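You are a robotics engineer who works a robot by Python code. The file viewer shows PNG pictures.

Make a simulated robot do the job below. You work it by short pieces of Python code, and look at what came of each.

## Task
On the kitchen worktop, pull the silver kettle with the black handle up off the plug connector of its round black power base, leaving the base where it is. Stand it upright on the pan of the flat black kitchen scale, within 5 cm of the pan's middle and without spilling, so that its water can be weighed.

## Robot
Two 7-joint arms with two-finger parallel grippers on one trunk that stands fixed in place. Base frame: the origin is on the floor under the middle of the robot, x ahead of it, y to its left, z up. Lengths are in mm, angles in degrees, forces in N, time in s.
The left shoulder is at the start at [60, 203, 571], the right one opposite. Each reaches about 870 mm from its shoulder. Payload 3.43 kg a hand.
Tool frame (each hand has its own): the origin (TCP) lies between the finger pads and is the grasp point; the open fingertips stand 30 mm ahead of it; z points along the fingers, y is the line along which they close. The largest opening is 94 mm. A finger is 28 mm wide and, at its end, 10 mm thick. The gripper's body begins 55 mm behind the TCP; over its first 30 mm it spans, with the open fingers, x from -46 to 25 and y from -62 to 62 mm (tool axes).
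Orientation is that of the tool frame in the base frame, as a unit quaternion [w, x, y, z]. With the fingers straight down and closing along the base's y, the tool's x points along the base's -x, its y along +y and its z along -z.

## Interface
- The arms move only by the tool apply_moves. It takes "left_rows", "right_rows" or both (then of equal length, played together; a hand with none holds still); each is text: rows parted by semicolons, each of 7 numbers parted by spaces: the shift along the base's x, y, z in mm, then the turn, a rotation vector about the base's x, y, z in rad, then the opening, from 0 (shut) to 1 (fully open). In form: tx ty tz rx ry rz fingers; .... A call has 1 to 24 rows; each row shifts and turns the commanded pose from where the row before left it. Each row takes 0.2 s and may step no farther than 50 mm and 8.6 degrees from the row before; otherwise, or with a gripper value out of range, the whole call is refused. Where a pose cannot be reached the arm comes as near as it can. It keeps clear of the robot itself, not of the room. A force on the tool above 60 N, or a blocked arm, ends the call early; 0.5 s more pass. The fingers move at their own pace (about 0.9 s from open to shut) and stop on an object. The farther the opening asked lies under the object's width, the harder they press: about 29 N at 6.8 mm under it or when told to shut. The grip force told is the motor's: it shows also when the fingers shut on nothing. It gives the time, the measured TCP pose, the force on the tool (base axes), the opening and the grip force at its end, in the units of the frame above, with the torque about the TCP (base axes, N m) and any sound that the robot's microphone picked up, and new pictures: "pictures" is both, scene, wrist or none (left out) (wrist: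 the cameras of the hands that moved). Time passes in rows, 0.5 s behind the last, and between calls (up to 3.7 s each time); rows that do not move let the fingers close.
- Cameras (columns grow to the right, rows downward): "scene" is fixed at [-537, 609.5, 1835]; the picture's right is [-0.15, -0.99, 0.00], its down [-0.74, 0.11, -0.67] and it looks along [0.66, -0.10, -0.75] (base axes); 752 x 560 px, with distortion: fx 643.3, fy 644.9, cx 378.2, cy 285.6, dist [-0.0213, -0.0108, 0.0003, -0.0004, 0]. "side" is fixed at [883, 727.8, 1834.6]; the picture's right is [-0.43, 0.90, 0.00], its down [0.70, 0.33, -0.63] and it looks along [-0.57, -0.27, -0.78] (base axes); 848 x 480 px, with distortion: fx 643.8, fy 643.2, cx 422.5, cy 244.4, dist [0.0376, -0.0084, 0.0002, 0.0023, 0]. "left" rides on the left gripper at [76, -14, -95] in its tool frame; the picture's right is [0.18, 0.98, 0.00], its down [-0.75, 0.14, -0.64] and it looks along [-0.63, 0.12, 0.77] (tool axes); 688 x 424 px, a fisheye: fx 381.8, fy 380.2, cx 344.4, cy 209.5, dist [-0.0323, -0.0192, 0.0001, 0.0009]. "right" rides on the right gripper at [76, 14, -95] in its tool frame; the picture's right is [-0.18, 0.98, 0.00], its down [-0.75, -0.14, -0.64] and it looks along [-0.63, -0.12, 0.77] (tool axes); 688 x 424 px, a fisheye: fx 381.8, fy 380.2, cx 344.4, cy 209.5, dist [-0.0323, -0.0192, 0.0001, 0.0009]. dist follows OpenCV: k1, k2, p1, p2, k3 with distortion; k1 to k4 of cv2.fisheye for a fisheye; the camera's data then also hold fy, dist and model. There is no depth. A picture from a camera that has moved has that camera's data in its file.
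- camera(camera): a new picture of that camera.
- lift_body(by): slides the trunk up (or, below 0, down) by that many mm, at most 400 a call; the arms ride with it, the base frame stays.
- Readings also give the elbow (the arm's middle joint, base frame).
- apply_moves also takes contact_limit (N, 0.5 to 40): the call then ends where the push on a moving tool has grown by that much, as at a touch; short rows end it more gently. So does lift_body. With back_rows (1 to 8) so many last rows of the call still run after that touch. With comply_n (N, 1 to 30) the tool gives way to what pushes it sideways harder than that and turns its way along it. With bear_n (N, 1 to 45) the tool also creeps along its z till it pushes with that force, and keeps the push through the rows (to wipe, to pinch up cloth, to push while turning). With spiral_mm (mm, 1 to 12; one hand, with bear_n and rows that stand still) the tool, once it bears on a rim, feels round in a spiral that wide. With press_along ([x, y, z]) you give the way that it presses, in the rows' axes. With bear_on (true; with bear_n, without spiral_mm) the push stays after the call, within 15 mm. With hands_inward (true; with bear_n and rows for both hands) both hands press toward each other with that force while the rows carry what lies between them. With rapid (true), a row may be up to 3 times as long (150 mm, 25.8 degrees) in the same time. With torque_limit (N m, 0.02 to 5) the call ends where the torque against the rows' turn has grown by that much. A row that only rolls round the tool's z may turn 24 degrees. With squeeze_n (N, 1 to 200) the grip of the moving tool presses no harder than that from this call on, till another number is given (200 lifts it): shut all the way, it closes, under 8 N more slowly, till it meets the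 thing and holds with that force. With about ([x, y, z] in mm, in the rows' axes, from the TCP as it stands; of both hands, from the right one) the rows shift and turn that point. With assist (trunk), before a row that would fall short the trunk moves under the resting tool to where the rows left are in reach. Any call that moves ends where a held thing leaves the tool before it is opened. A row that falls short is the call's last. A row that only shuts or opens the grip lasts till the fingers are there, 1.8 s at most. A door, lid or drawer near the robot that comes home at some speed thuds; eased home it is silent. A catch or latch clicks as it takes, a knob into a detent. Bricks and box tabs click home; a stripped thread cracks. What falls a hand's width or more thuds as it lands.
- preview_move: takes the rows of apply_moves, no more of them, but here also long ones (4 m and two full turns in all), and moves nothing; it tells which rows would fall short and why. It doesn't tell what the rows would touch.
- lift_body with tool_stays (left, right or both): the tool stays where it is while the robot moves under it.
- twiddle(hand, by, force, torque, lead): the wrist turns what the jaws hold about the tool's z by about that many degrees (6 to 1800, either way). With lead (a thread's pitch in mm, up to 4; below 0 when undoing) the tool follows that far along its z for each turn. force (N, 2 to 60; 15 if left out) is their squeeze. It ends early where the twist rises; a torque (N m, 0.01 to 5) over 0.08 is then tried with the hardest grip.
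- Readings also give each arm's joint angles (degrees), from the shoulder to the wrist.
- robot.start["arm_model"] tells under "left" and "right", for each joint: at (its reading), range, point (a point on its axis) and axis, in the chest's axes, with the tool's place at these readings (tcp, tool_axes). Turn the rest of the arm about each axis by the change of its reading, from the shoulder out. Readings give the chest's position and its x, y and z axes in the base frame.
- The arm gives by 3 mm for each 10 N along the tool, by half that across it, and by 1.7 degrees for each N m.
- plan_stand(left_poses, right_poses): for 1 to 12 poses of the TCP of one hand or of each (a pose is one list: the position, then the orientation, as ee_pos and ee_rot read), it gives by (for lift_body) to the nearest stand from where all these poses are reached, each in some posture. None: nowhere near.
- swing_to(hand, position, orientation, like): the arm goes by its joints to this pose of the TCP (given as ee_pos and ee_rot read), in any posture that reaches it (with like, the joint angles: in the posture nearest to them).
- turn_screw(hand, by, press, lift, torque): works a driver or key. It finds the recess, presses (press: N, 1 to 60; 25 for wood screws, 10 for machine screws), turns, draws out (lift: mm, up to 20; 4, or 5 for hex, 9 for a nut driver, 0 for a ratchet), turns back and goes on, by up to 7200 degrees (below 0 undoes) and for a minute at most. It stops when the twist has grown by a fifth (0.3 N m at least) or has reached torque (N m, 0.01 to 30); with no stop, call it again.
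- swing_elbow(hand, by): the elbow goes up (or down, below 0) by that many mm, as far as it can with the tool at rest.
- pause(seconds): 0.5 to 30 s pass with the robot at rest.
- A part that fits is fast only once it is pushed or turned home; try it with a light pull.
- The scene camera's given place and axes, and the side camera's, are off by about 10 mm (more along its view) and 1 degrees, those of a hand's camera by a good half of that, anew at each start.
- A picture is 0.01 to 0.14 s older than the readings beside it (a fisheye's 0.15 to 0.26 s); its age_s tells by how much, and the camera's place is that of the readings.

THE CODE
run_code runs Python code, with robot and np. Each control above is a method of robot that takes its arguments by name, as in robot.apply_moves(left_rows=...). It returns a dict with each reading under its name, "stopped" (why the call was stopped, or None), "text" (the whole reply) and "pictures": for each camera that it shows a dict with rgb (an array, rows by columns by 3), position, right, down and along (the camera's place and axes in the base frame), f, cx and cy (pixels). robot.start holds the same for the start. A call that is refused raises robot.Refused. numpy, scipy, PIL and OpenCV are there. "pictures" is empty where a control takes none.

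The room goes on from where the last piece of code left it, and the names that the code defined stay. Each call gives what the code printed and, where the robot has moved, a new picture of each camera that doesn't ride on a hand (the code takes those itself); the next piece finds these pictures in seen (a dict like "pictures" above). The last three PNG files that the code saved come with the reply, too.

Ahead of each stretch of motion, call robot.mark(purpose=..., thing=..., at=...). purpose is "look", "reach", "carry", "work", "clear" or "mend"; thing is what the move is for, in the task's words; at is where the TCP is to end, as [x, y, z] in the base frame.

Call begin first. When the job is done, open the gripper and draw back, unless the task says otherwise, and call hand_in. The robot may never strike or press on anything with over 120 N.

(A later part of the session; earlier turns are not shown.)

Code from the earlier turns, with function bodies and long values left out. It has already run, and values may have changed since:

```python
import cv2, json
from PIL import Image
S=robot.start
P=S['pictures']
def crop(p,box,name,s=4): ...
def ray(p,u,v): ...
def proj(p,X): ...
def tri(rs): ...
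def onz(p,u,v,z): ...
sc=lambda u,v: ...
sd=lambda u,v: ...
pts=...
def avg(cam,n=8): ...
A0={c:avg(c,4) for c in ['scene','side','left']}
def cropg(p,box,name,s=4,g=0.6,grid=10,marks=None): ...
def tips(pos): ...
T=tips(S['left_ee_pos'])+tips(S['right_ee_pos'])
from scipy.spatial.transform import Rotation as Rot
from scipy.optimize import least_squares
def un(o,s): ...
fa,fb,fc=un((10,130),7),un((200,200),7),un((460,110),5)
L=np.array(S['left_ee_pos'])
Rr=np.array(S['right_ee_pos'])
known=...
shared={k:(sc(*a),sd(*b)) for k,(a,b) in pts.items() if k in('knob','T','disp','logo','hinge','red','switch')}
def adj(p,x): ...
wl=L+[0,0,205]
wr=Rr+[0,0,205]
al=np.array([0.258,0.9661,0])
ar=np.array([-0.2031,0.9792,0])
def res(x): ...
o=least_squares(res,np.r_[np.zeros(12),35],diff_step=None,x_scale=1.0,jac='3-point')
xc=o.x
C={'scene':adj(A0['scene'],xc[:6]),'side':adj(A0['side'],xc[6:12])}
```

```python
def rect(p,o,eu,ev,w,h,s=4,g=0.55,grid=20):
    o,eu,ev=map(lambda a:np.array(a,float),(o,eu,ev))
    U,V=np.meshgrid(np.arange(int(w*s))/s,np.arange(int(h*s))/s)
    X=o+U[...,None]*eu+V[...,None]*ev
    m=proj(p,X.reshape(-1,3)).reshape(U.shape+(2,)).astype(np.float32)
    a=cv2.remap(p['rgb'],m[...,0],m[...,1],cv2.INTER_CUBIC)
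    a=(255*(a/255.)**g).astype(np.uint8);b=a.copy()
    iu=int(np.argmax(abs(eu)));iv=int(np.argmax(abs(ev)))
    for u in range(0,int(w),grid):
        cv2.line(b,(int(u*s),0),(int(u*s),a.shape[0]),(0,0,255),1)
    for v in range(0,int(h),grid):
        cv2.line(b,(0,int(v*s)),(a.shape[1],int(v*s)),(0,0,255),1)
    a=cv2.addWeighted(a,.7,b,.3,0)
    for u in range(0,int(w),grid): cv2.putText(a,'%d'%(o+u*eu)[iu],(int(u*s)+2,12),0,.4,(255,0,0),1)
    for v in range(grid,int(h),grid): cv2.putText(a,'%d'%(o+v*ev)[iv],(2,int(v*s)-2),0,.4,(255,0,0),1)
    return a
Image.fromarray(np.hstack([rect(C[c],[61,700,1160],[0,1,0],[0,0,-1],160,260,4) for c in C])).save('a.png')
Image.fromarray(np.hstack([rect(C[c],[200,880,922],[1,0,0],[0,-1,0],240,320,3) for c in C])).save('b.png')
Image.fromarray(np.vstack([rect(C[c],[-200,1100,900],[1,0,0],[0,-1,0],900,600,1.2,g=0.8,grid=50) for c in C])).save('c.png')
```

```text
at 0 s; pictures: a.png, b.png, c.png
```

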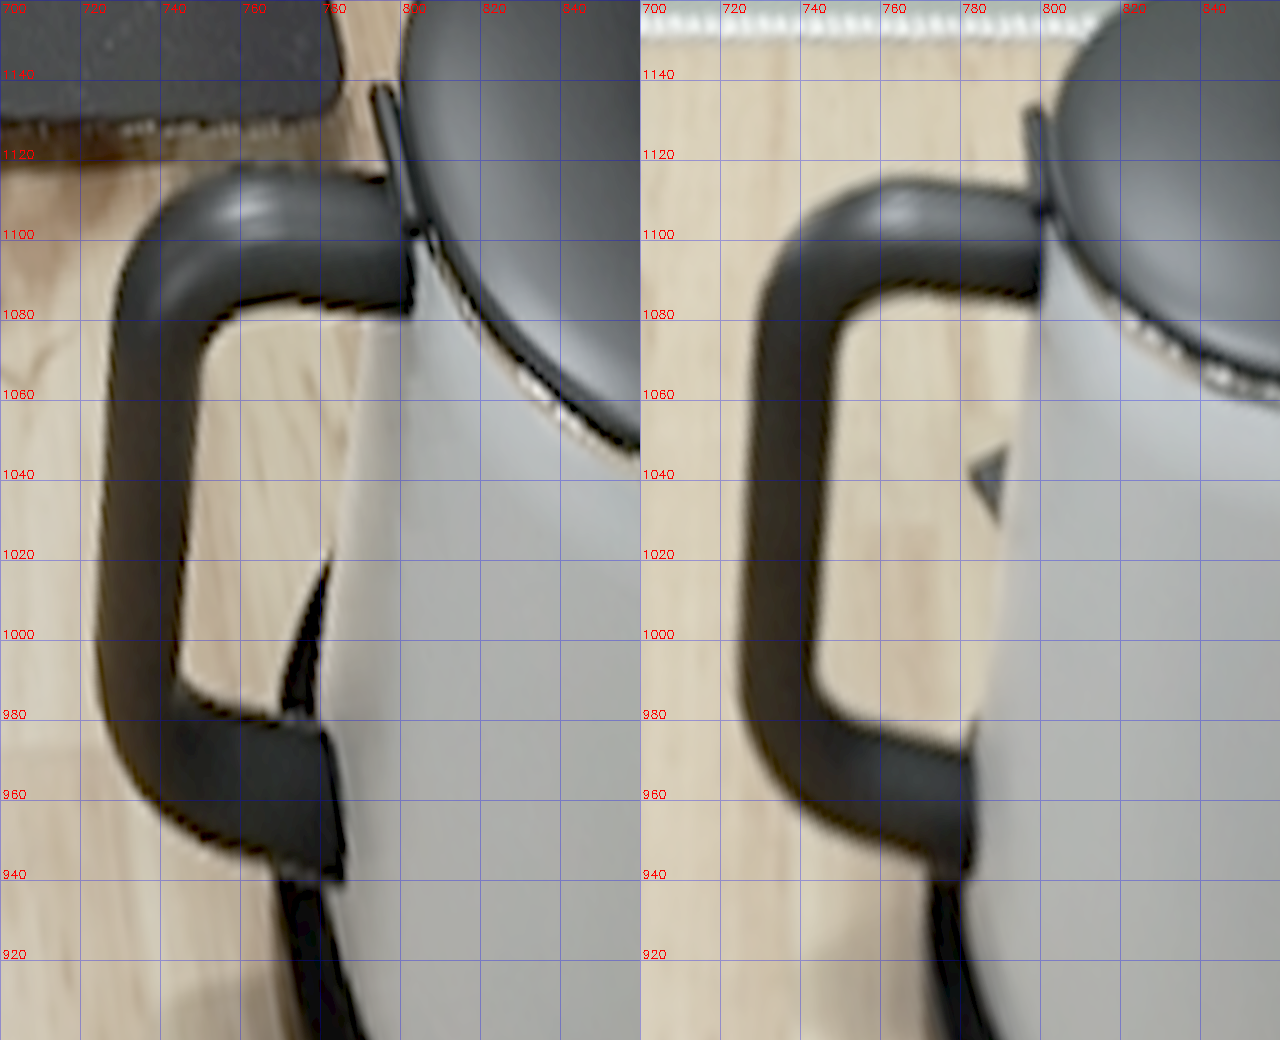

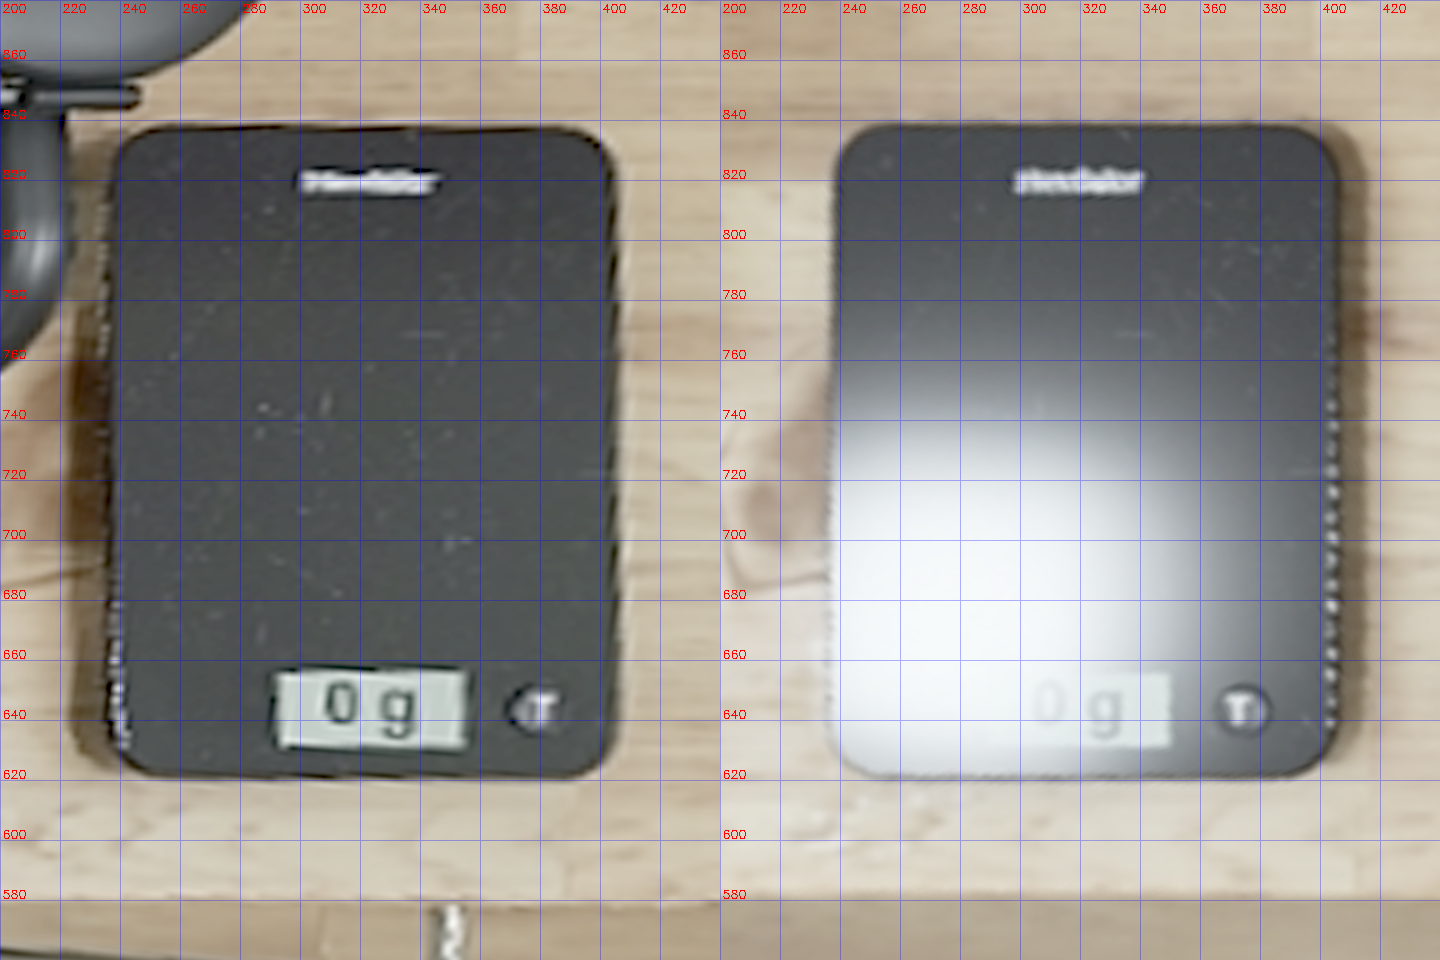

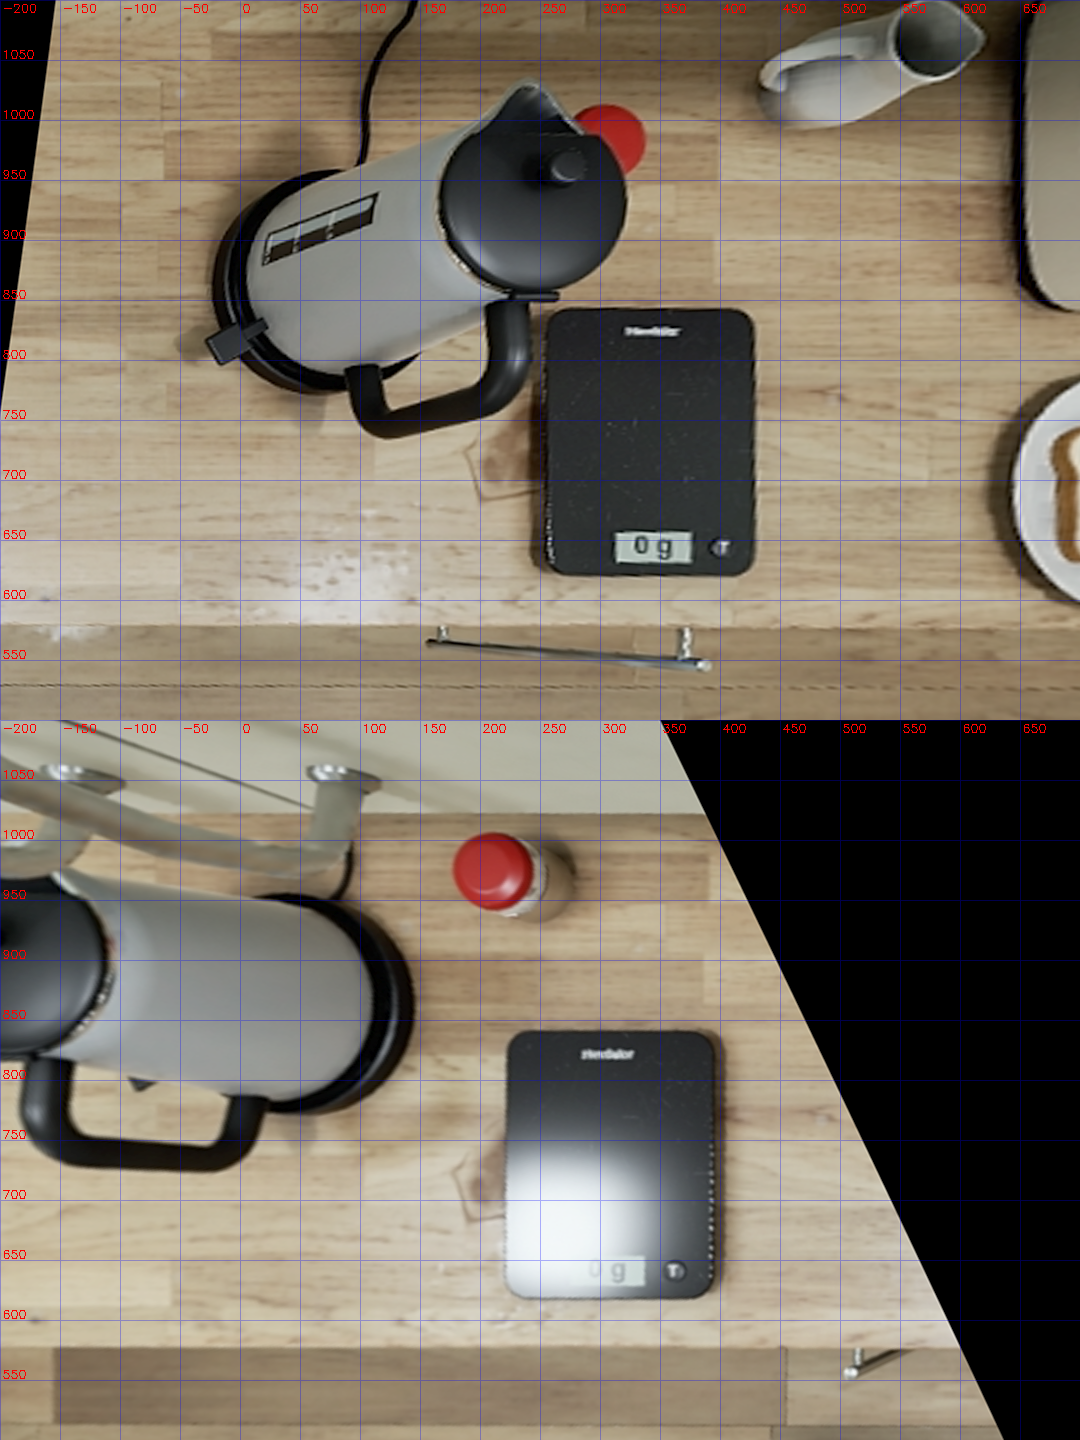

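```python
def onx(p,uv,x):
    o,d=ray(p,*uv); return o+d*(x-o[0])/d[0]
for uv in [(313,632),(397,665),(365,712),(452,750)]: print('block R',onx(C['side'],fa(*uv),Rr[0]+46)-Rr)
for uv in [(612,746),(575,697)]: print('rail R',onx(C['side'],fa(*uv),Rr[0]+25)-Rr)
for uv in [(265,680),(365,722),(303,772),(402,808)]: print('block L',onx(C['side'],fb(*uv),L[0]+46)-L)
for uv in [(558,797),(540,752)]: print('rail L',onx(C['side'],fb(*uv),L[0]+25)-L)
AM=S['arm_model']['left'];q0=np.array(AM['at']);rng=np.array(AM['range'])
def fk(q,chest=S['chest position'],axes=S['chest axes']):
    R=np.array(axes).T;t=np.array(chest,float);ps=[]
    for i in range(7):
        p=np.array(AM['point'][i]);a=np.array(AM['axis'][i]);a=a/np.linalg.norm(a)
        ps.append(R@p+t)
        Ri=Rot.from_rotvec(a*np.radians(q[i]-q0[i])).as_matrix()
        t=t+R@(p-Ri@p);R=R@Ri
    return R@np.array(AM['tcp'])+t,R@np.array(AM['tool_axes']).T,np.array(ps)
print(fk(q0))
def Rtool(pitch,yaw=0):
    c,s=np.cos(np.radians(pitch)),np.sin(np.radians(pitch))
    return Rot.from_euler('z',yaw,degrees=True).as_matrix()@np.array([[0,-s,c],[1,0,0],[0,c,s]]).T
def quat(R): q=Rot.from_matrix(R).as_quat(); return [float(q[3]),*map(float,q[:3])]
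def Rq(q): return Rot.from_quat([q[1],q[2],q[3],q[0]]).as_matrix()
def ik(p,R,qi,w=0.01,ex=None):
    def f(q):
        a,b,ps=fk(q)
        r=np.r_[a-p,200*Rot.from_matrix(b@R.T).as_rotvec(),w*(q-qi)]
        if ex is not None: r=np.r_[r,0.2*(ps[3][0]-ex)]
        return r
    o=least_squares(f,np.clip(qi,rng[:,0]+.5,rng[:,1]-.5),bounds=(rng[:,0],rng[:,1]));return o.x,np.linalg.norm(o.fun[:6])
for ex in(-60,0,60,120,180):
  for s5,s6,s7 in [(90,20,90),(-90,20,-90),(90,-20,90),(-90,-20,-90)]:
    q,e=ik(np.array([61,762,1095]),Rtool(26),np.array([60,0,0,60,s5,s6,s7.]),ex=ex)
    if e<1: print(ex,q,fk(q)[2][3])
```

```text
Traceback (most recent call last):
  File "code6", line 32
    q,e=ik(np.array([61,762,1095]),Rtool(26),np.array([60,0,0,60,s5,s6,s7.]),ex=ex)
                                                                          ^
SyntaxError: invalid syntax
at 0 s; pictures: none, as the robot has not moved
```

```python
def onx(p,uv,x):
    o,d=ray(p,*uv); return o+d*(x-o[0])/d[0]
for uv in [(313,632),(397,665),(365,712),(452,750)]: print('block R',onx(C['side'],fa(*uv),Rr[0]+46)-Rr)
for uv in [(612,746),(575,697)]: print('rail R',onx(C['side'],fa(*uv),Rr[0]+25)-Rr)
for uv in [(265,680),(365,722),(303,772),(402,808)]: print('block L',onx(C['side'],fb(*uv),L[0]+46)-L)
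for uv in [(558,797),(540,752)]: print('rail L',onx(C['side'],fb(*uv),L[0]+25)-L)
AM=S['arm_model']['left'];q0=np.array(AM['at']);rng=np.array(AM['range'])
def fk(q,chest=S['chest position'],axes=S['chest axes']):
    R=np.array(axes).T;t=np.array(chest,float);ps=[]
    for i in range(7):
        p=np.array(AM['point'][i]);a=np.array(AM['axis'][i]);a=a/np.linalg.norm(a)
        ps.append(R@p+t)
        Ri=Rot.from_rotvec(a*np.radians(q[i]-q0[i])).as_matrix()
        t=t+R@(p-Ri@p);R=R@Ri
    return R@np.array(AM['tcp'])+t,R@np.array(AM['tool_axes']).T,np.array(ps)
print(fk(q0))
def Rtool(pitch,yaw=0):
    c,s=np.cos(np.radians(pitch)),np.sin(np.radians(pitch))
    return Rot.from_euler('z',yaw,degrees=True).as_matrix()@np.array([[0,-s,c],[1,0,0],[0,c,s]]).T
def quat(R): q=Rot.from_matrix(R).as_quat(); return [float(q[3]),*map(float,q[:3])]
def Rq(q): return Rot.from_quat([q[1],q[2],q[3],q[0]]).as_matrix()
def ik(p,R,qi,w=0.01,ex=None):
    def f(q):
        a,b,ps=fk(q)
        r=np.r_[a-p,200*Rot.from_matrix(b@R.T).as_rotvec(),w*(q-qi)]
        if ex is not None: r=np.r_[r,0.2*(ps[3][0]-ex)]
        return r
    o=least_squares(f,np.clip(qi,rng[:,0]+.5,rng[:,1]-.5),bounds=(rng[:,0],rng[:,1]),max_nfev=100);return o.x,np.linalg.norm(o.fun[:6])
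for ex in(-60,0,60,120,180):
  for s5,s6,s7 in [(90,20,90),(-90,20,-90),(90,-20,90),(-90,-20,-90)]:
    q,e=ik(np.array([61,762,1095]),Rtool(26),np.array([60,0,0,60,s5,s6,s7],float),ex=ex)
    if e<1: print(ex,q,fk(q)[2][3])
```

```text
block R [46.   -7.71 99.2 ]
block R [ 46.    21.43 100.31]
block R [46.   -9.24 66.19]
block R [46.   20.4  65.41]
rail R [25.   52.9  60.65]
rail R [25.   50.05 79.37]
block L [ 46.   -10.38 102.85]
block L [ 46.    18.   102.87]
block L [ 46.   -10.08  63.46]
block L [46.   19.55 66.72]
rail L [25.   49.2  61.42]
rail L [25.   48.1  80.48]
(array([422.58, 202.83, 858.34]), array([[-1., -0.,  0.],
       [-0.,  1.,  0.],
       [-0.,  0., -1.]]), array([[  59.7 ,  147.28,  418.67],
       [  59.7 ,  202.8 ,  570.76],
       [  78.9 ,  225.11,  669.42],
       [ 156.95,  262.23,  896.56],
       [ 234.  ,  253.04,  971.31],
       [ 422.19,  202.75, 1063.34],
       [ 422.35,  202.74,  993.34]]))
-60 [ 11.17 -24.81 -37.25  73.15  38.86 -27.04 100.65] [-59.92 312.73 875.3 ]
-60 [  11.18  -24.82  -37.26   73.14 -141.15   27.02  -79.33] [-59.94 312.71 875.3 ]
-60 [ 11.16 -24.82 -37.25  73.15  38.87 -27.05 100.64] [-59.94 312.75 875.28]
-60 [  11.2   -24.81  -37.26   73.14 -141.15   27.01  -79.31] [-59.92 312.69 875.31]
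0 [  45.48  -17.1   -25.51   73.13 -152.66   18.32  -45.76] [ -0.07 282.47 901.24]
0 [ 45.47 -17.1  -25.51  73.15  27.36 -18.35 134.21] [ -0.07 282.49 901.23]
0 [  45.49  -17.1   -25.51   73.13 -152.66   18.31  -45.75] [ -0.06 282.47 901.24]
60 [ 84.21 -14.28  -3.22  73.13   5.69 -15.02 172.  ] [ 52.79 274.01 908.43]
120 [129.   -16.51  23.02  73.19 156.31  17.3   39.38] [112.04 279.68 903.16]
at 0 s; pictures: none, as the robot has not moved
```

```python
def rows_from(poses,p,R,op):
    out=[]
    for i,(a,b) in enumerate(poses):
        rv=Rot.from_matrix(b@R.T).as_rotvec();d=a-p
        o=op[i] if hasattr(op,'__len__') else op
        out.append('%.2f %.2f %.2f %.5f %.5f %.5f %.3f'%(*d,*rv,o));p,R=a,b
    return '; '.join(out)
pre=np.array([61,665,1094.]);Rg=Rtool(28)
cands={}
for nm,qi in {'A':[20,-22,-35,80,-145,25,-70],'B':[20,-22,-35,80,35,-25,110]}.items():
    q1,e=ik(pre,Rg,np.array(qi,float),ex=-40);print(nm,q1,e)
    poses=[]
    for s in np.linspace(0,1,13):
        a,b,ps=fk(q0+(q1-q0)*s);poses.append((a,b));print(np.round(a),b[:,2],np.round(ps[5]),np.round(ps[3]))
    print('len',sum(np.linalg.norm(poses[i+1][0]-poses[i][0]) for i in range(12)),'rot',sum(np.degrees(Rot.from_matrix(poses[i+1][1]@poses[i][1].T).magnitude()) for i in range(12)))
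    cands[nm]=q1
# direct cartesian path
R0=Rq(S['left_ee_rot']);rv=Rot.from_matrix(Rg@R0.T).as_rotvec();print(rv,np.degrees(np.linalg.norm(rv)))
def ease(n,k=3):
    v=np.minimum(1,np.minimum(np.arange(1,n+1),np.arange(n,0,-1))/(k+1));return np.cumsum(v)/v.sum()
def bez(ps,s):
    ps=[np.array(p,float) for p in ps]
    while len(ps)>1: ps=[a+(b-a)*s for a,b in zip(ps,ps[1:])]
    return ps[0]
poses=[(bez([L,[350,380,980],[110,520,1094],pre],s),Rot.from_rotvec(rv*s).as_matrix()@R0) for s in ease(22)]
rows1=rows_from(poses,L,R0,np.linspace(1,.62,22))
print(robot.preview_move(left_rows=rows1)['text'])
q=q0.copy()
for a,b in poses:
    q,e=ik(a,b,q,w=0.05);print(np.round(a),np.round(q),round(e,1),np.round(fk(q)[2][3]))
```

```text
A [  52.55  -32.59  -11.52   92.03 -148.44   25.95  -54.2 ] 0.0027329712044282663
[423. 203. 858.] [ 0.  0. -1.] [ 422.  203. 1063.] [157. 262. 897.]
[443. 291. 852.] [ 0.12  0.14 -0.98] [ 419.  262. 1054.] [144. 286. 895.]
[444. 384. 853.] [ 0.18  0.32 -0.93] [ 407.  318. 1044.] [126. 304. 894.]
[426. 474. 863.] [ 0.19  0.52 -0.84] [ 387.  368. 1034.] [106. 318. 893.]
[390. 555. 882.] [ 0.15  0.7  -0.7 ] [ 359.  412. 1026.] [ 83. 326. 892.]
[342. 622. 908.] [ 0.07  0.84 -0.53] [ 326.  449. 1018.] [ 59. 328. 892.]
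[287. 671. 941.] [-0.01  0.94 -0.34] [ 289.  478. 1011.] [ 36. 324. 893.]
[231. 701. 977.] [-0.09  0.99 -0.14] [ 249.  499. 1006.] [ 14. 314. 894.]
[ 180.  714. 1012.] [-0.14  0.99  0.05] [ 208.  511. 1002.] [ -6. 299. 896.]
[ 137.  713. 1045.] [-0.15  0.96  0.22] [167. 515. 999.] [-22. 279. 897.]
[ 104.  701. 1071.] [-0.12  0.93  0.36] [128. 512. 998.] [-33. 255. 899.]
[  79.  684. 1088.] [-0.06  0.9   0.44] [ 92. 501. 997.] [-40. 227. 900.]
[  61.  665. 1094.] [-0.    0.88  0.47] [ 61. 484. 998.] [-40. 197. 901.]
len 829.2597479099004 rot 186.54127568081685
B [ 52.54 -32.59 -11.51  92.04  31.58 -25.98 125.78] 0.0027295560076286123
[423. 203. 858.] [ 0.  0. -1.] [ 422.  203. 1063.] [157. 262. 897.]
[453. 238. 853.] [ 0.16 -0.12 -0.98] [ 419.  262. 1054.] [144. 286. 895.]
[477. 280. 855.] [ 0.34 -0.19 -0.92] [ 407.  318. 1044.] [126. 304. 894.]
[494. 327. 865.] [ 0.52 -0.2  -0.83] [ 387.  368. 1034.] [106. 318. 893.]
[501. 381. 881.] [ 0.69 -0.15 -0.71] [ 359.  412. 1025.] [ 83. 326. 892.]
[496. 440. 902.] [ 0.83 -0.04 -0.56] [ 326.  449. 1018.] [ 59. 328. 892.]
[475. 502. 928.] [ 0.91  0.11 -0.4 ] [ 289.  478. 1011.] [ 36. 324. 893.]
[438. 561. 957.] [ 0.92  0.3  -0.24] [ 249.  499. 1006.] [ 14. 314. 894.]
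[384. 614. 987.] [ 0.86  0.5  -0.07] [ 208.  511. 1002.] [ -6. 299. 896.]
[ 316.  655. 1017.] [0.73 0.68 0.09] [167. 515. 999.] [-22. 279. 897.]
[ 236.  679. 1046.] [0.52 0.82 0.24] [128. 512. 998.] [-33. 255. 899.]
[ 149.  683. 1072.] [0.27 0.89 0.36] [ 92. 501. 997.] [-40. 227. 900.]
[  61.  665. 1094.] [-0.    0.88  0.47] [ 61. 484. 998.] [-40. 197. 901.]
len 849.7482565840919 rot 240.24002660535777
[ 1.56  1.56 -0.94] 137.21033121923733
left hand would fall short: row 2, 3, 4, 5, 6, 7, 8, 9, 10, 11, 12, 13, 14, 15, 16, 17, 18, 19, 20, 21, 22 (row 2: joint 6 at its end (1 is at the shoulder); short by 19.0 mm and 4.0 degrees; another posture of the arm reaches the last pose; with assist the robot looks for a place from which the rows are in reach)
[422. 210. 861.] [-58.  18. -51.  57.  -8. 115.   4.] 1.6 [151. 225. 903.]
[416. 224. 871.] [-70.  24. -77.  58.  -1. 115.  -9.] 10.9 [145. 191. 905.]
[404. 244. 885.] [-74.  28. -91.  59.  -0. 115. -20.] 23.9 [139. 170. 905.]
[388. 271. 904.] [ -74.   35. -105.   59.   -0.  115.  -36.] 35.7 [144. 140. 899.]
[369. 297. 923.] [ -70.   42. -117.   58.   -0.  115.  -54.] 39.5 [163. 114. 888.]
[349. 323. 941.] [ -64.   46. -126.   56.   -0.  115.  -72.] 35.0 [190. 105. 875.]
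[327. 348. 959.] [ -57.   48. -133.   52.   -0.  115.  -86.] 24.2 [213. 113. 867.]
[304. 373. 976.] [ -51.   47. -138.   47.   -0.  115.  -97.] 9.5 [226. 133. 865.]
[281. 398. 992.] [ -50.   46. -140.   46.   -5.  111. -103.] 0.0 [222. 143. 869.]
[ 257.  422. 1007.] [ -54.   46. -143.   52.   -9.  101. -108.] 0.0 [213. 131. 871.]
[ 233.  446. 1022.] [ -57.   47. -146.   58.  -12.   90. -112.] 0.0 [204. 120. 873.]
[ 210.  470. 1035.] [ -62.   47. -147.   65.  -19.   80. -113.] 0.0 [185. 111. 879.]
[ 186.  493. 1047.] [ -71.   44. -147.   71.  -32.   71. -110.] 0.0 [150. 108. 890.]
[ 164.  516. 1058.] [ -88.   39. -147.   76.  -54.   68. -102.] 0.2 [ 87. 122. 905.]
[ 143.  539. 1068.] [-101.   32. -147.   76.  -73.   73.  -98.] 17.8 [ 49. 162. 913.]
[ 123.  562. 1076.] [ -93.   31. -147.   74.  -73.   66.  -99.] 41.0 [ 72. 167. 914.]
[ 105.  585. 1083.] [ -82.   31. -147.   74.  -72.   56.  -98.] 61.0 [101. 174. 912.]
[  89.  608. 1088.] [ -66.   32. -147.   76.  -74.   42.  -89.] 75.8 [141. 183. 906.]
[  76.  631. 1092.] [ -44.   35. -147.   84.  -99.   22.  -50.] 81.6 [198. 205. 887.]
[  68.  648. 1093.] [ -24.   37. -147.   90. -164.   23.   28.] 75.3 [236. 249. 864.]
[  63.  659. 1094.] [ -26.   35. -147.   89. -164.   26.   25.] 69.3 [225. 250. 870.]
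[  61.  665. 1094.] [ -27.   34. -147.   89. -164.   27.   24.] 67.0 [219. 251. 873.]
at 0 s; pictures: scene, side
```

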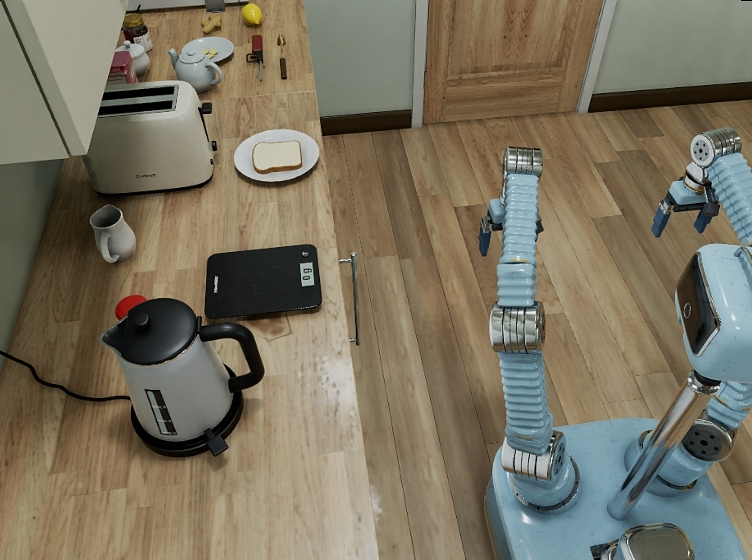

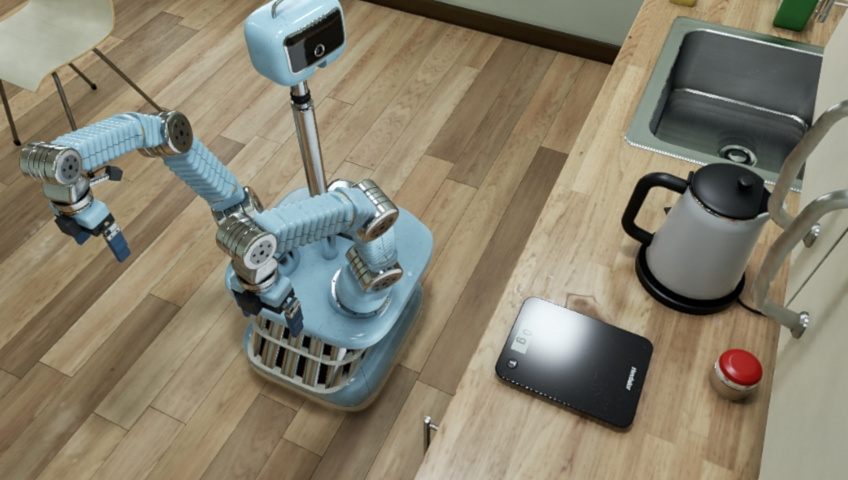

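```python
from scipy.optimize import minimize
q1=cands['A']
toolpts=np.array([[x,y,z] for x in(-14,14) for y in(-57,57) for z in(30,)]+[[x,y,-60] for x in(-46,25) for y in(-62,62)]+[[95,-14,-95],[0,0,-205]],float)
def clear(a,b):
    X=a+toolpts@b.T
    d1=np.hypot(np.maximum(0,560-X[:,1]),np.maximum(0,X[:,2]-925))-np.minimum(np.maximum(0,X[:,1]-560),np.maximum(0,925-X[:,2]))
    return d1.min(),X[:,1].max()
def path(x,ss): return [bez([q0,x[:7],x[7:],q1],s) for s in ss]
def resid(x):
    qs=path(x,np.linspace(0,1,15));F=[fk(q) for q in qs];r=[]
    for i in range(14):
        r+=list((F[i+1][0]-F[i][0])/50)+list(np.degrees(Rot.from_matrix(F[i+1][1]@F[i][1].T).as_rotvec())/8.6)+list((qs[i+1]-qs[i])/np.array([12,12,12,12,20,20,20]))
        c,ym=clear(*F[i][:2]);r+=[max(0,65-c)/5,max(0,ym-698)/5,max(0,qs[i+1][5]-112)]
    return np.array(r)
x0=np.r_[q0+(q1-q0)/3,q0+(q1-q0)*2/3]
o=least_squares(resid,x0,max_nfev=25)
ss=np.linspace(0,1,201);qs=path(o.x,ss);F=[fk(q) for q in qs]
dl=np.array([max(np.linalg.norm(F[i+1][0]-F[i][0])/50,np.degrees(Rot.from_matrix(F[i+1][1]@F[i][1].T).magnitude())/8.6) for i in range(200)]);print(dl.sum())
cl=np.r_[0,np.cumsum(dl)]/dl.sum()
sp=np.interp(ease(24,2),cl,ss);poses=[]
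for s,q in zip(sp,path(o.x,sp)):
    a,b,ps=fk(q);a=a+(L-fk(q0)[0])*(1-s);poses.append((a,b));print(np.round(a),b[:,2],np.round(q),np.round(clear(a,b)),np.round(ps[3]),np.round(ps[5]))
rows1=rows_from(poses,L,R0,np.linspace(1,.62,24))
print(robot.preview_move(left_rows=rows1)['text'])
```

```text
19.765283632809364
[429. 213. 858.] [ 0.03  0.03 -1.  ] [-33.  13. -11.  58. -20. 115.  13.] [287. 273.] [156. 264. 896.] [ 421.  206. 1065.]
[434. 233. 862.] [ 0.07  0.11 -0.99] [-31.  12.  -9.  58. -26. 114.   9.] [267. 293.] [154. 268. 896.] [ 417.  211. 1067.]
[439. 263. 870.] [ 0.12  0.21 -0.97] [-28.  11.  -6.  59. -35. 112.   2.] [234. 326.] [150. 274. 896.] [ 411.  219. 1071.]
[440. 292. 881.] [ 0.17  0.32 -0.93] [-26.  10.  -3.  59. -43. 111.  -4.] [203. 357.] [144. 280. 896.] [ 403.  226. 1074.]
[437. 319. 894.] [ 0.2   0.42 -0.88] [-24.   8.  -0.  60. -50. 110. -10.] [175. 385.] [136. 286. 897.] [ 394.  233. 1077.]
[430. 345. 908.] [ 0.21  0.52 -0.83] [-22.   6.   2.  62. -58. 109. -17.] [149. 411.] [127. 292. 897.] [ 384.  238. 1079.]
[420. 370. 924.] [ 0.22  0.61 -0.76] [-20.   4.   4.  64. -65. 108. -23.] [127. 434.] [117. 297. 898.] [ 373.  244. 1081.]
[407. 392. 940.] [ 0.22  0.7  -0.68] [-18.   2.   6.  66. -71. 108. -30.] [113. 454.] [106. 302. 898.] [ 361.  249. 1081.]
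[392. 414. 957.] [ 0.2   0.77 -0.6 ] [-16.  -0.   7.  68. -78. 107. -36.] [107. 471.] [ 93. 307. 898.] [ 349.  255. 1081.]
[375. 433. 973.] [ 0.18  0.84 -0.51] [-15.  -2.   8.  70. -84. 105. -42.] [111. 487.] [ 79. 311. 898.] [ 337.  261. 1079.]
[357. 452. 990.] [ 0.15  0.9  -0.42] [-13.  -5.   9.  73. -90. 104. -48.] [ 95. 501.] [ 65. 315. 897.] [ 325.  268. 1076.]
[ 337.  470. 1005.] [ 0.11  0.94 -0.32] [-11.  -8.   9.  76. -95. 102. -53.] [ 76. 515.] [ 49. 317. 896.] [ 313.  277. 1071.]
[ 316.  488. 1020.] [ 0.07  0.97 -0.22] [  -9.  -10.    9.   79. -101.  100.  -58.] [ 64. 528.] [ 33. 319. 895.] [ 301.  288. 1065.]
[ 295.  505. 1034.] [ 0.02  0.99 -0.11] [  -6.  -13.    8.   82. -106.   97.  -62.] [ 60. 541.] [ 17. 319. 893.] [ 290.  302. 1058.]
[ 274.  523. 1047.] [-0.03  1.   -0.01] [  -3.  -16.    7.   84. -111.   94.  -65.] [ 70. 554.] [  2. 318. 891.] [ 278.  318. 1050.]
[ 253.  540. 1059.] [-0.07  0.99  0.09] [   1.  -18.    6.   87. -115.   90.  -68.] [ 87. 573.] [-14. 314. 889.] [ 266.  337. 1040.]
[ 232.  558. 1070.] [-0.1   0.97  0.2 ] [   5.  -21.    5.   89. -120.   84.  -69.] [ 76. 593.] [-28. 307. 888.] [ 253.  358. 1030.]
[ 211.  576. 1080.] [-0.13  0.95  0.3 ] [  10.  -23.    3.   91. -124.   78.  -70.] [ 71. 613.] [-41. 297. 887.] [ 236.  382. 1020.]
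[ 189.  595. 1089.] [-0.13  0.91  0.39] [  16.  -26.    0.   93. -129.   71.  -70.] [ 75. 632.] [-52. 284. 887.] [ 215.  408. 1010.]
[ 164.  615. 1096.] [-0.12  0.88  0.46] [  23.  -28.   -2.   94. -134.   62.  -68.] [ 84. 652.] [-58. 266. 889.] [ 188.  435. 1002.]
[ 136.  634. 1101.] [-0.08  0.85  0.51] [  32.  -30.   -5.   94. -139.   51.  -65.] [ 92. 670.] [-60. 245. 892.] [152. 459. 996.]
[ 102.  652. 1100.] [-0.03  0.85  0.52] [  42.  -31.   -8.   93. -144.   39.  -60.] [ 98. 687.] [-54. 220. 896.] [108. 477. 994.]
[  75.  662. 1096.] [-0.01  0.87  0.49] [  49.  -32.  -10.   93. -147.   30.  -56.] [100. 695.] [-45. 205. 900.] [ 76. 483. 996.]
[  61.  665. 1094.] [-0.    0.88  0.47] [  53.  -33.  -12.   92. -148.   26.  -54.] [100. 698.] [-40. 197. 901.] [ 61. 484. 998.]
every row is in reach
at 0 s; pictures: scene, side
```

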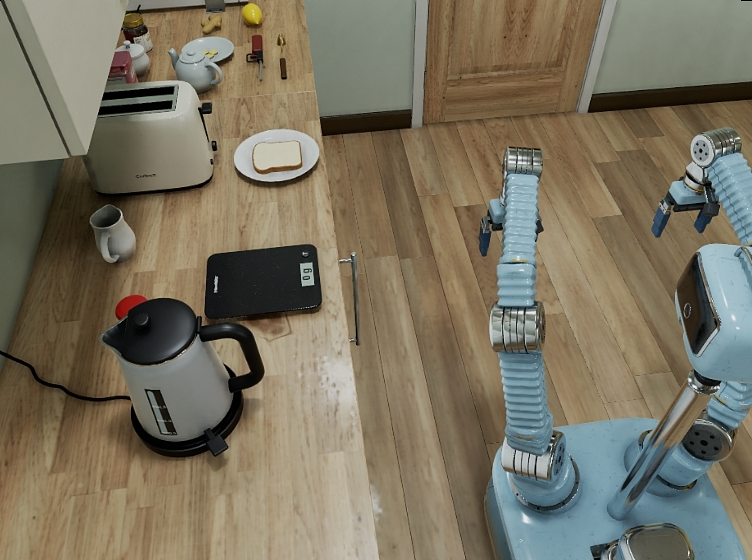

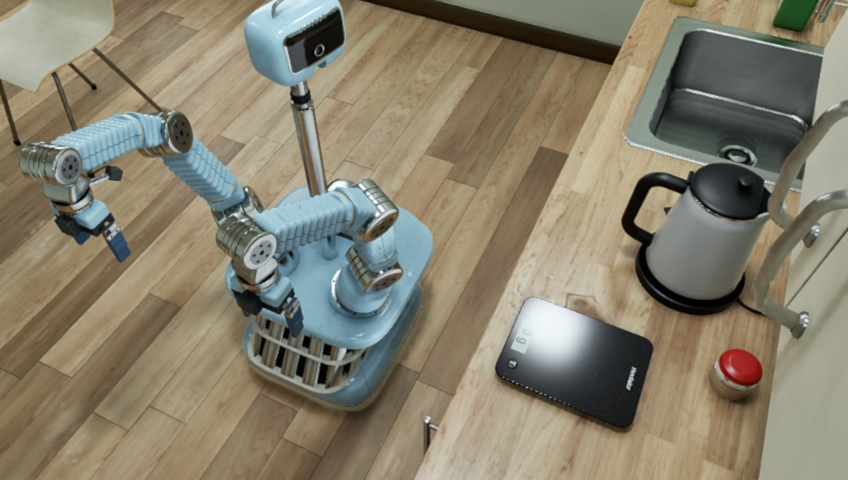

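```python
robot.mark(purpose='reach',thing='black handle of the silver kettle',at=[61,665,1094])
r=robot.apply_moves(left_rows=rows1,pictures='wrist');print(r['text'])
cmd=poses[-1]
cropg(r['pictures']['left'],(0,0,688,424),'l.png',2,g=0.8)
```

```text
clock: 5.3
left_ee_pos: [60.1, 666.0, 1093.2]
left_ee_rot: [-0.605, 0.363, 0.365, 0.607]
left_wrist_force: [-0.1, -0.1, 0.0]
left_torque: [0.0, 0.0, -0.02]
left_opening: 60.0
left_gripper_force: 0.1
left_joint angles: [-9.8, -44.3, -19.3, 91.6, -143.1, 52.2, -109.8]
left_elbow: [-150.7, 340.0, 808.3]
right_ee_pos: [424.5, -201.7, 857.6]
right_ee_rot: [0.0, -0.001, 1.0, -0.001]
right_wrist_force: [0.4, 0.0, 0.1]
right_torque: [0.0, 0.01, -0.01]
right_opening: 93.9
right_gripper_force: 0.0
right_joint angles: [-45.0, 14.3, -28.6, 58.0, -13.7, 114.7, 11.6]
right_elbow: [149.7, -250.3, 901.6]
left joints allow a turn about the tool's z of: [140.0, -320.0]
trunk travel left (down, up): [-126.0, 124.0]
chest position: [1.0, 0.2, 569.4]
chest axes: [[1.0, 0.0, -0.0007], [0.0, 1.0, -0.0009], [0.0007, 0.0009, 1.0]]
at 5 s; pictures: scene, side, l.png
```

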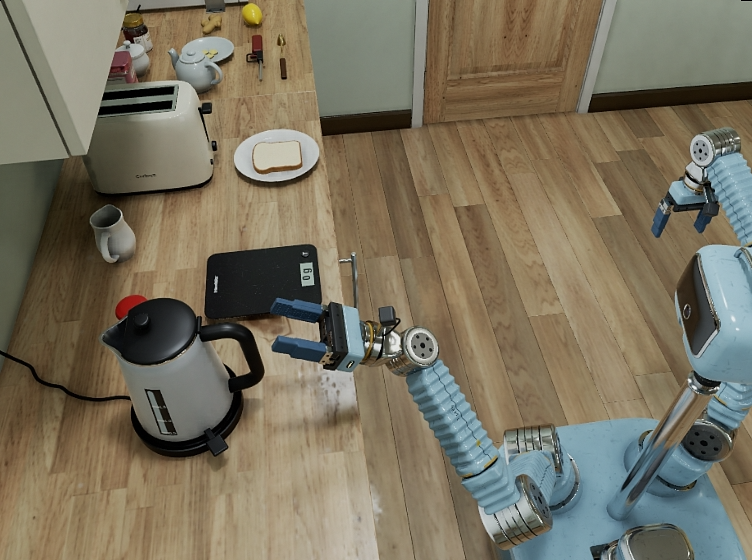

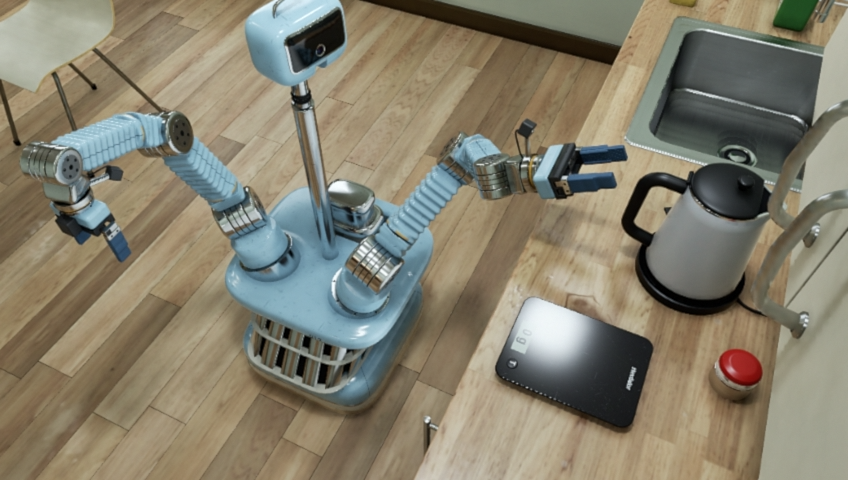

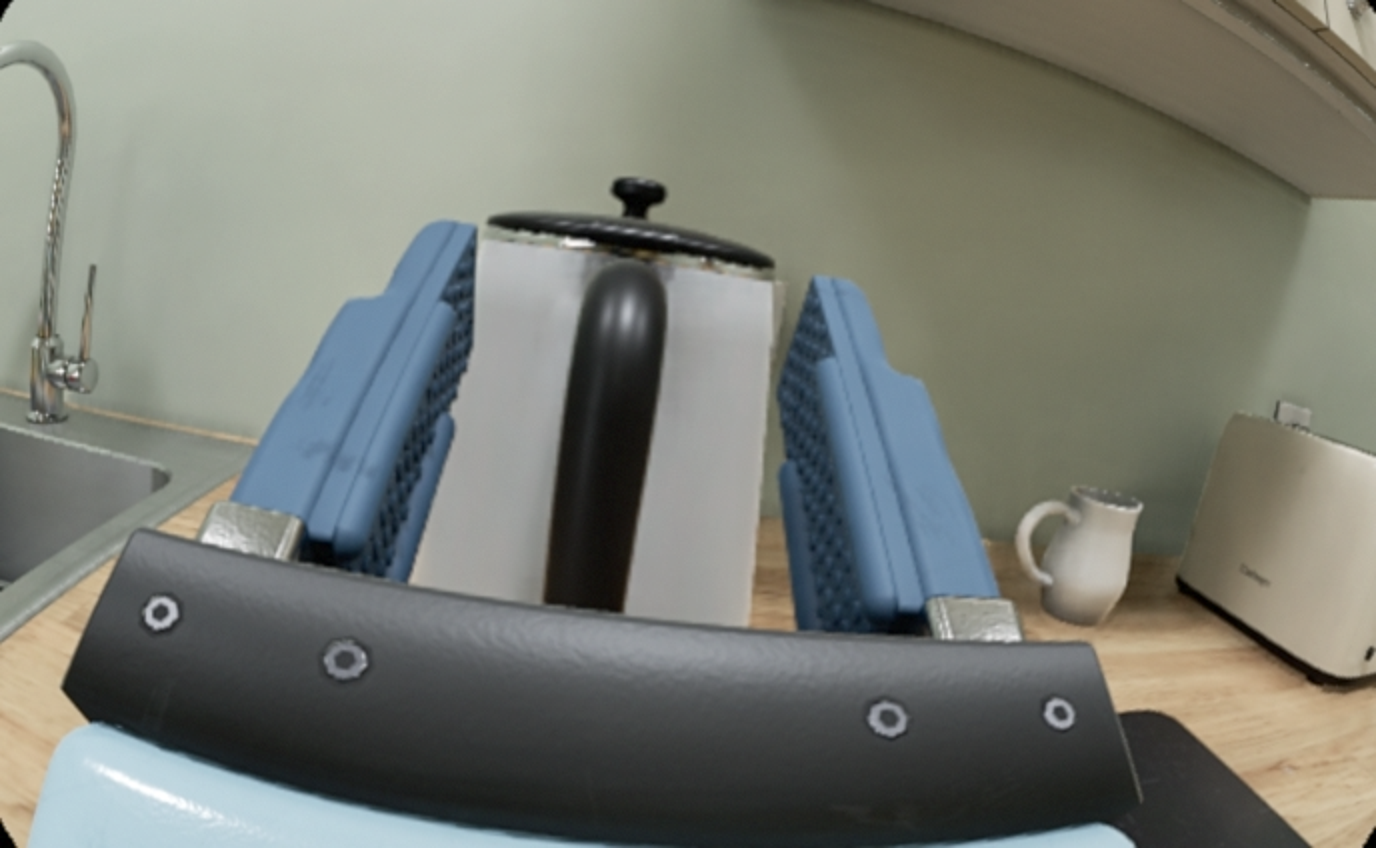

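```python
A1={c:avg(c,3) for c in ['scene','side','left']}
C1={'scene':adj(A1['scene'],xc[:6]),'side':adj(A1['side'],xc[6:12])}
r1=r;p1=np.array(r['left_ee_pos']);R1=Rq(r['left_ee_rot'])
tp=np.array([[x,y*s,30] for x in(-14,14) for y in(30,40) for s in(-1,1)]+[[25,s*50,-60] for s in(-1,1)]+[[-46,s*15,-65] for s in(-1,1)],float)
T=p1+tp@R1.T
cropg(C1['scene'],(250,280,390,390),'a.png',9,marks=proj(C1['scene'],T))
cropg(C1['side'],(510,110,650,220),'b.png',9,marks=proj(C1['side'],T))
K=[[61.5,873.5,1146],[61.8,799.6,1118.8],[50,737,1040],[72,737,1040],[50,739,1075],[72,739,1075],[61,765,1111]]
cropg(A1['left'],(90,70,520,340),'l.png',3,g=0.8,marks=proj(A1['left'],np.r_[T,K]))
```

```text
at 5 s; pictures: a.png, b.png, l.png
```

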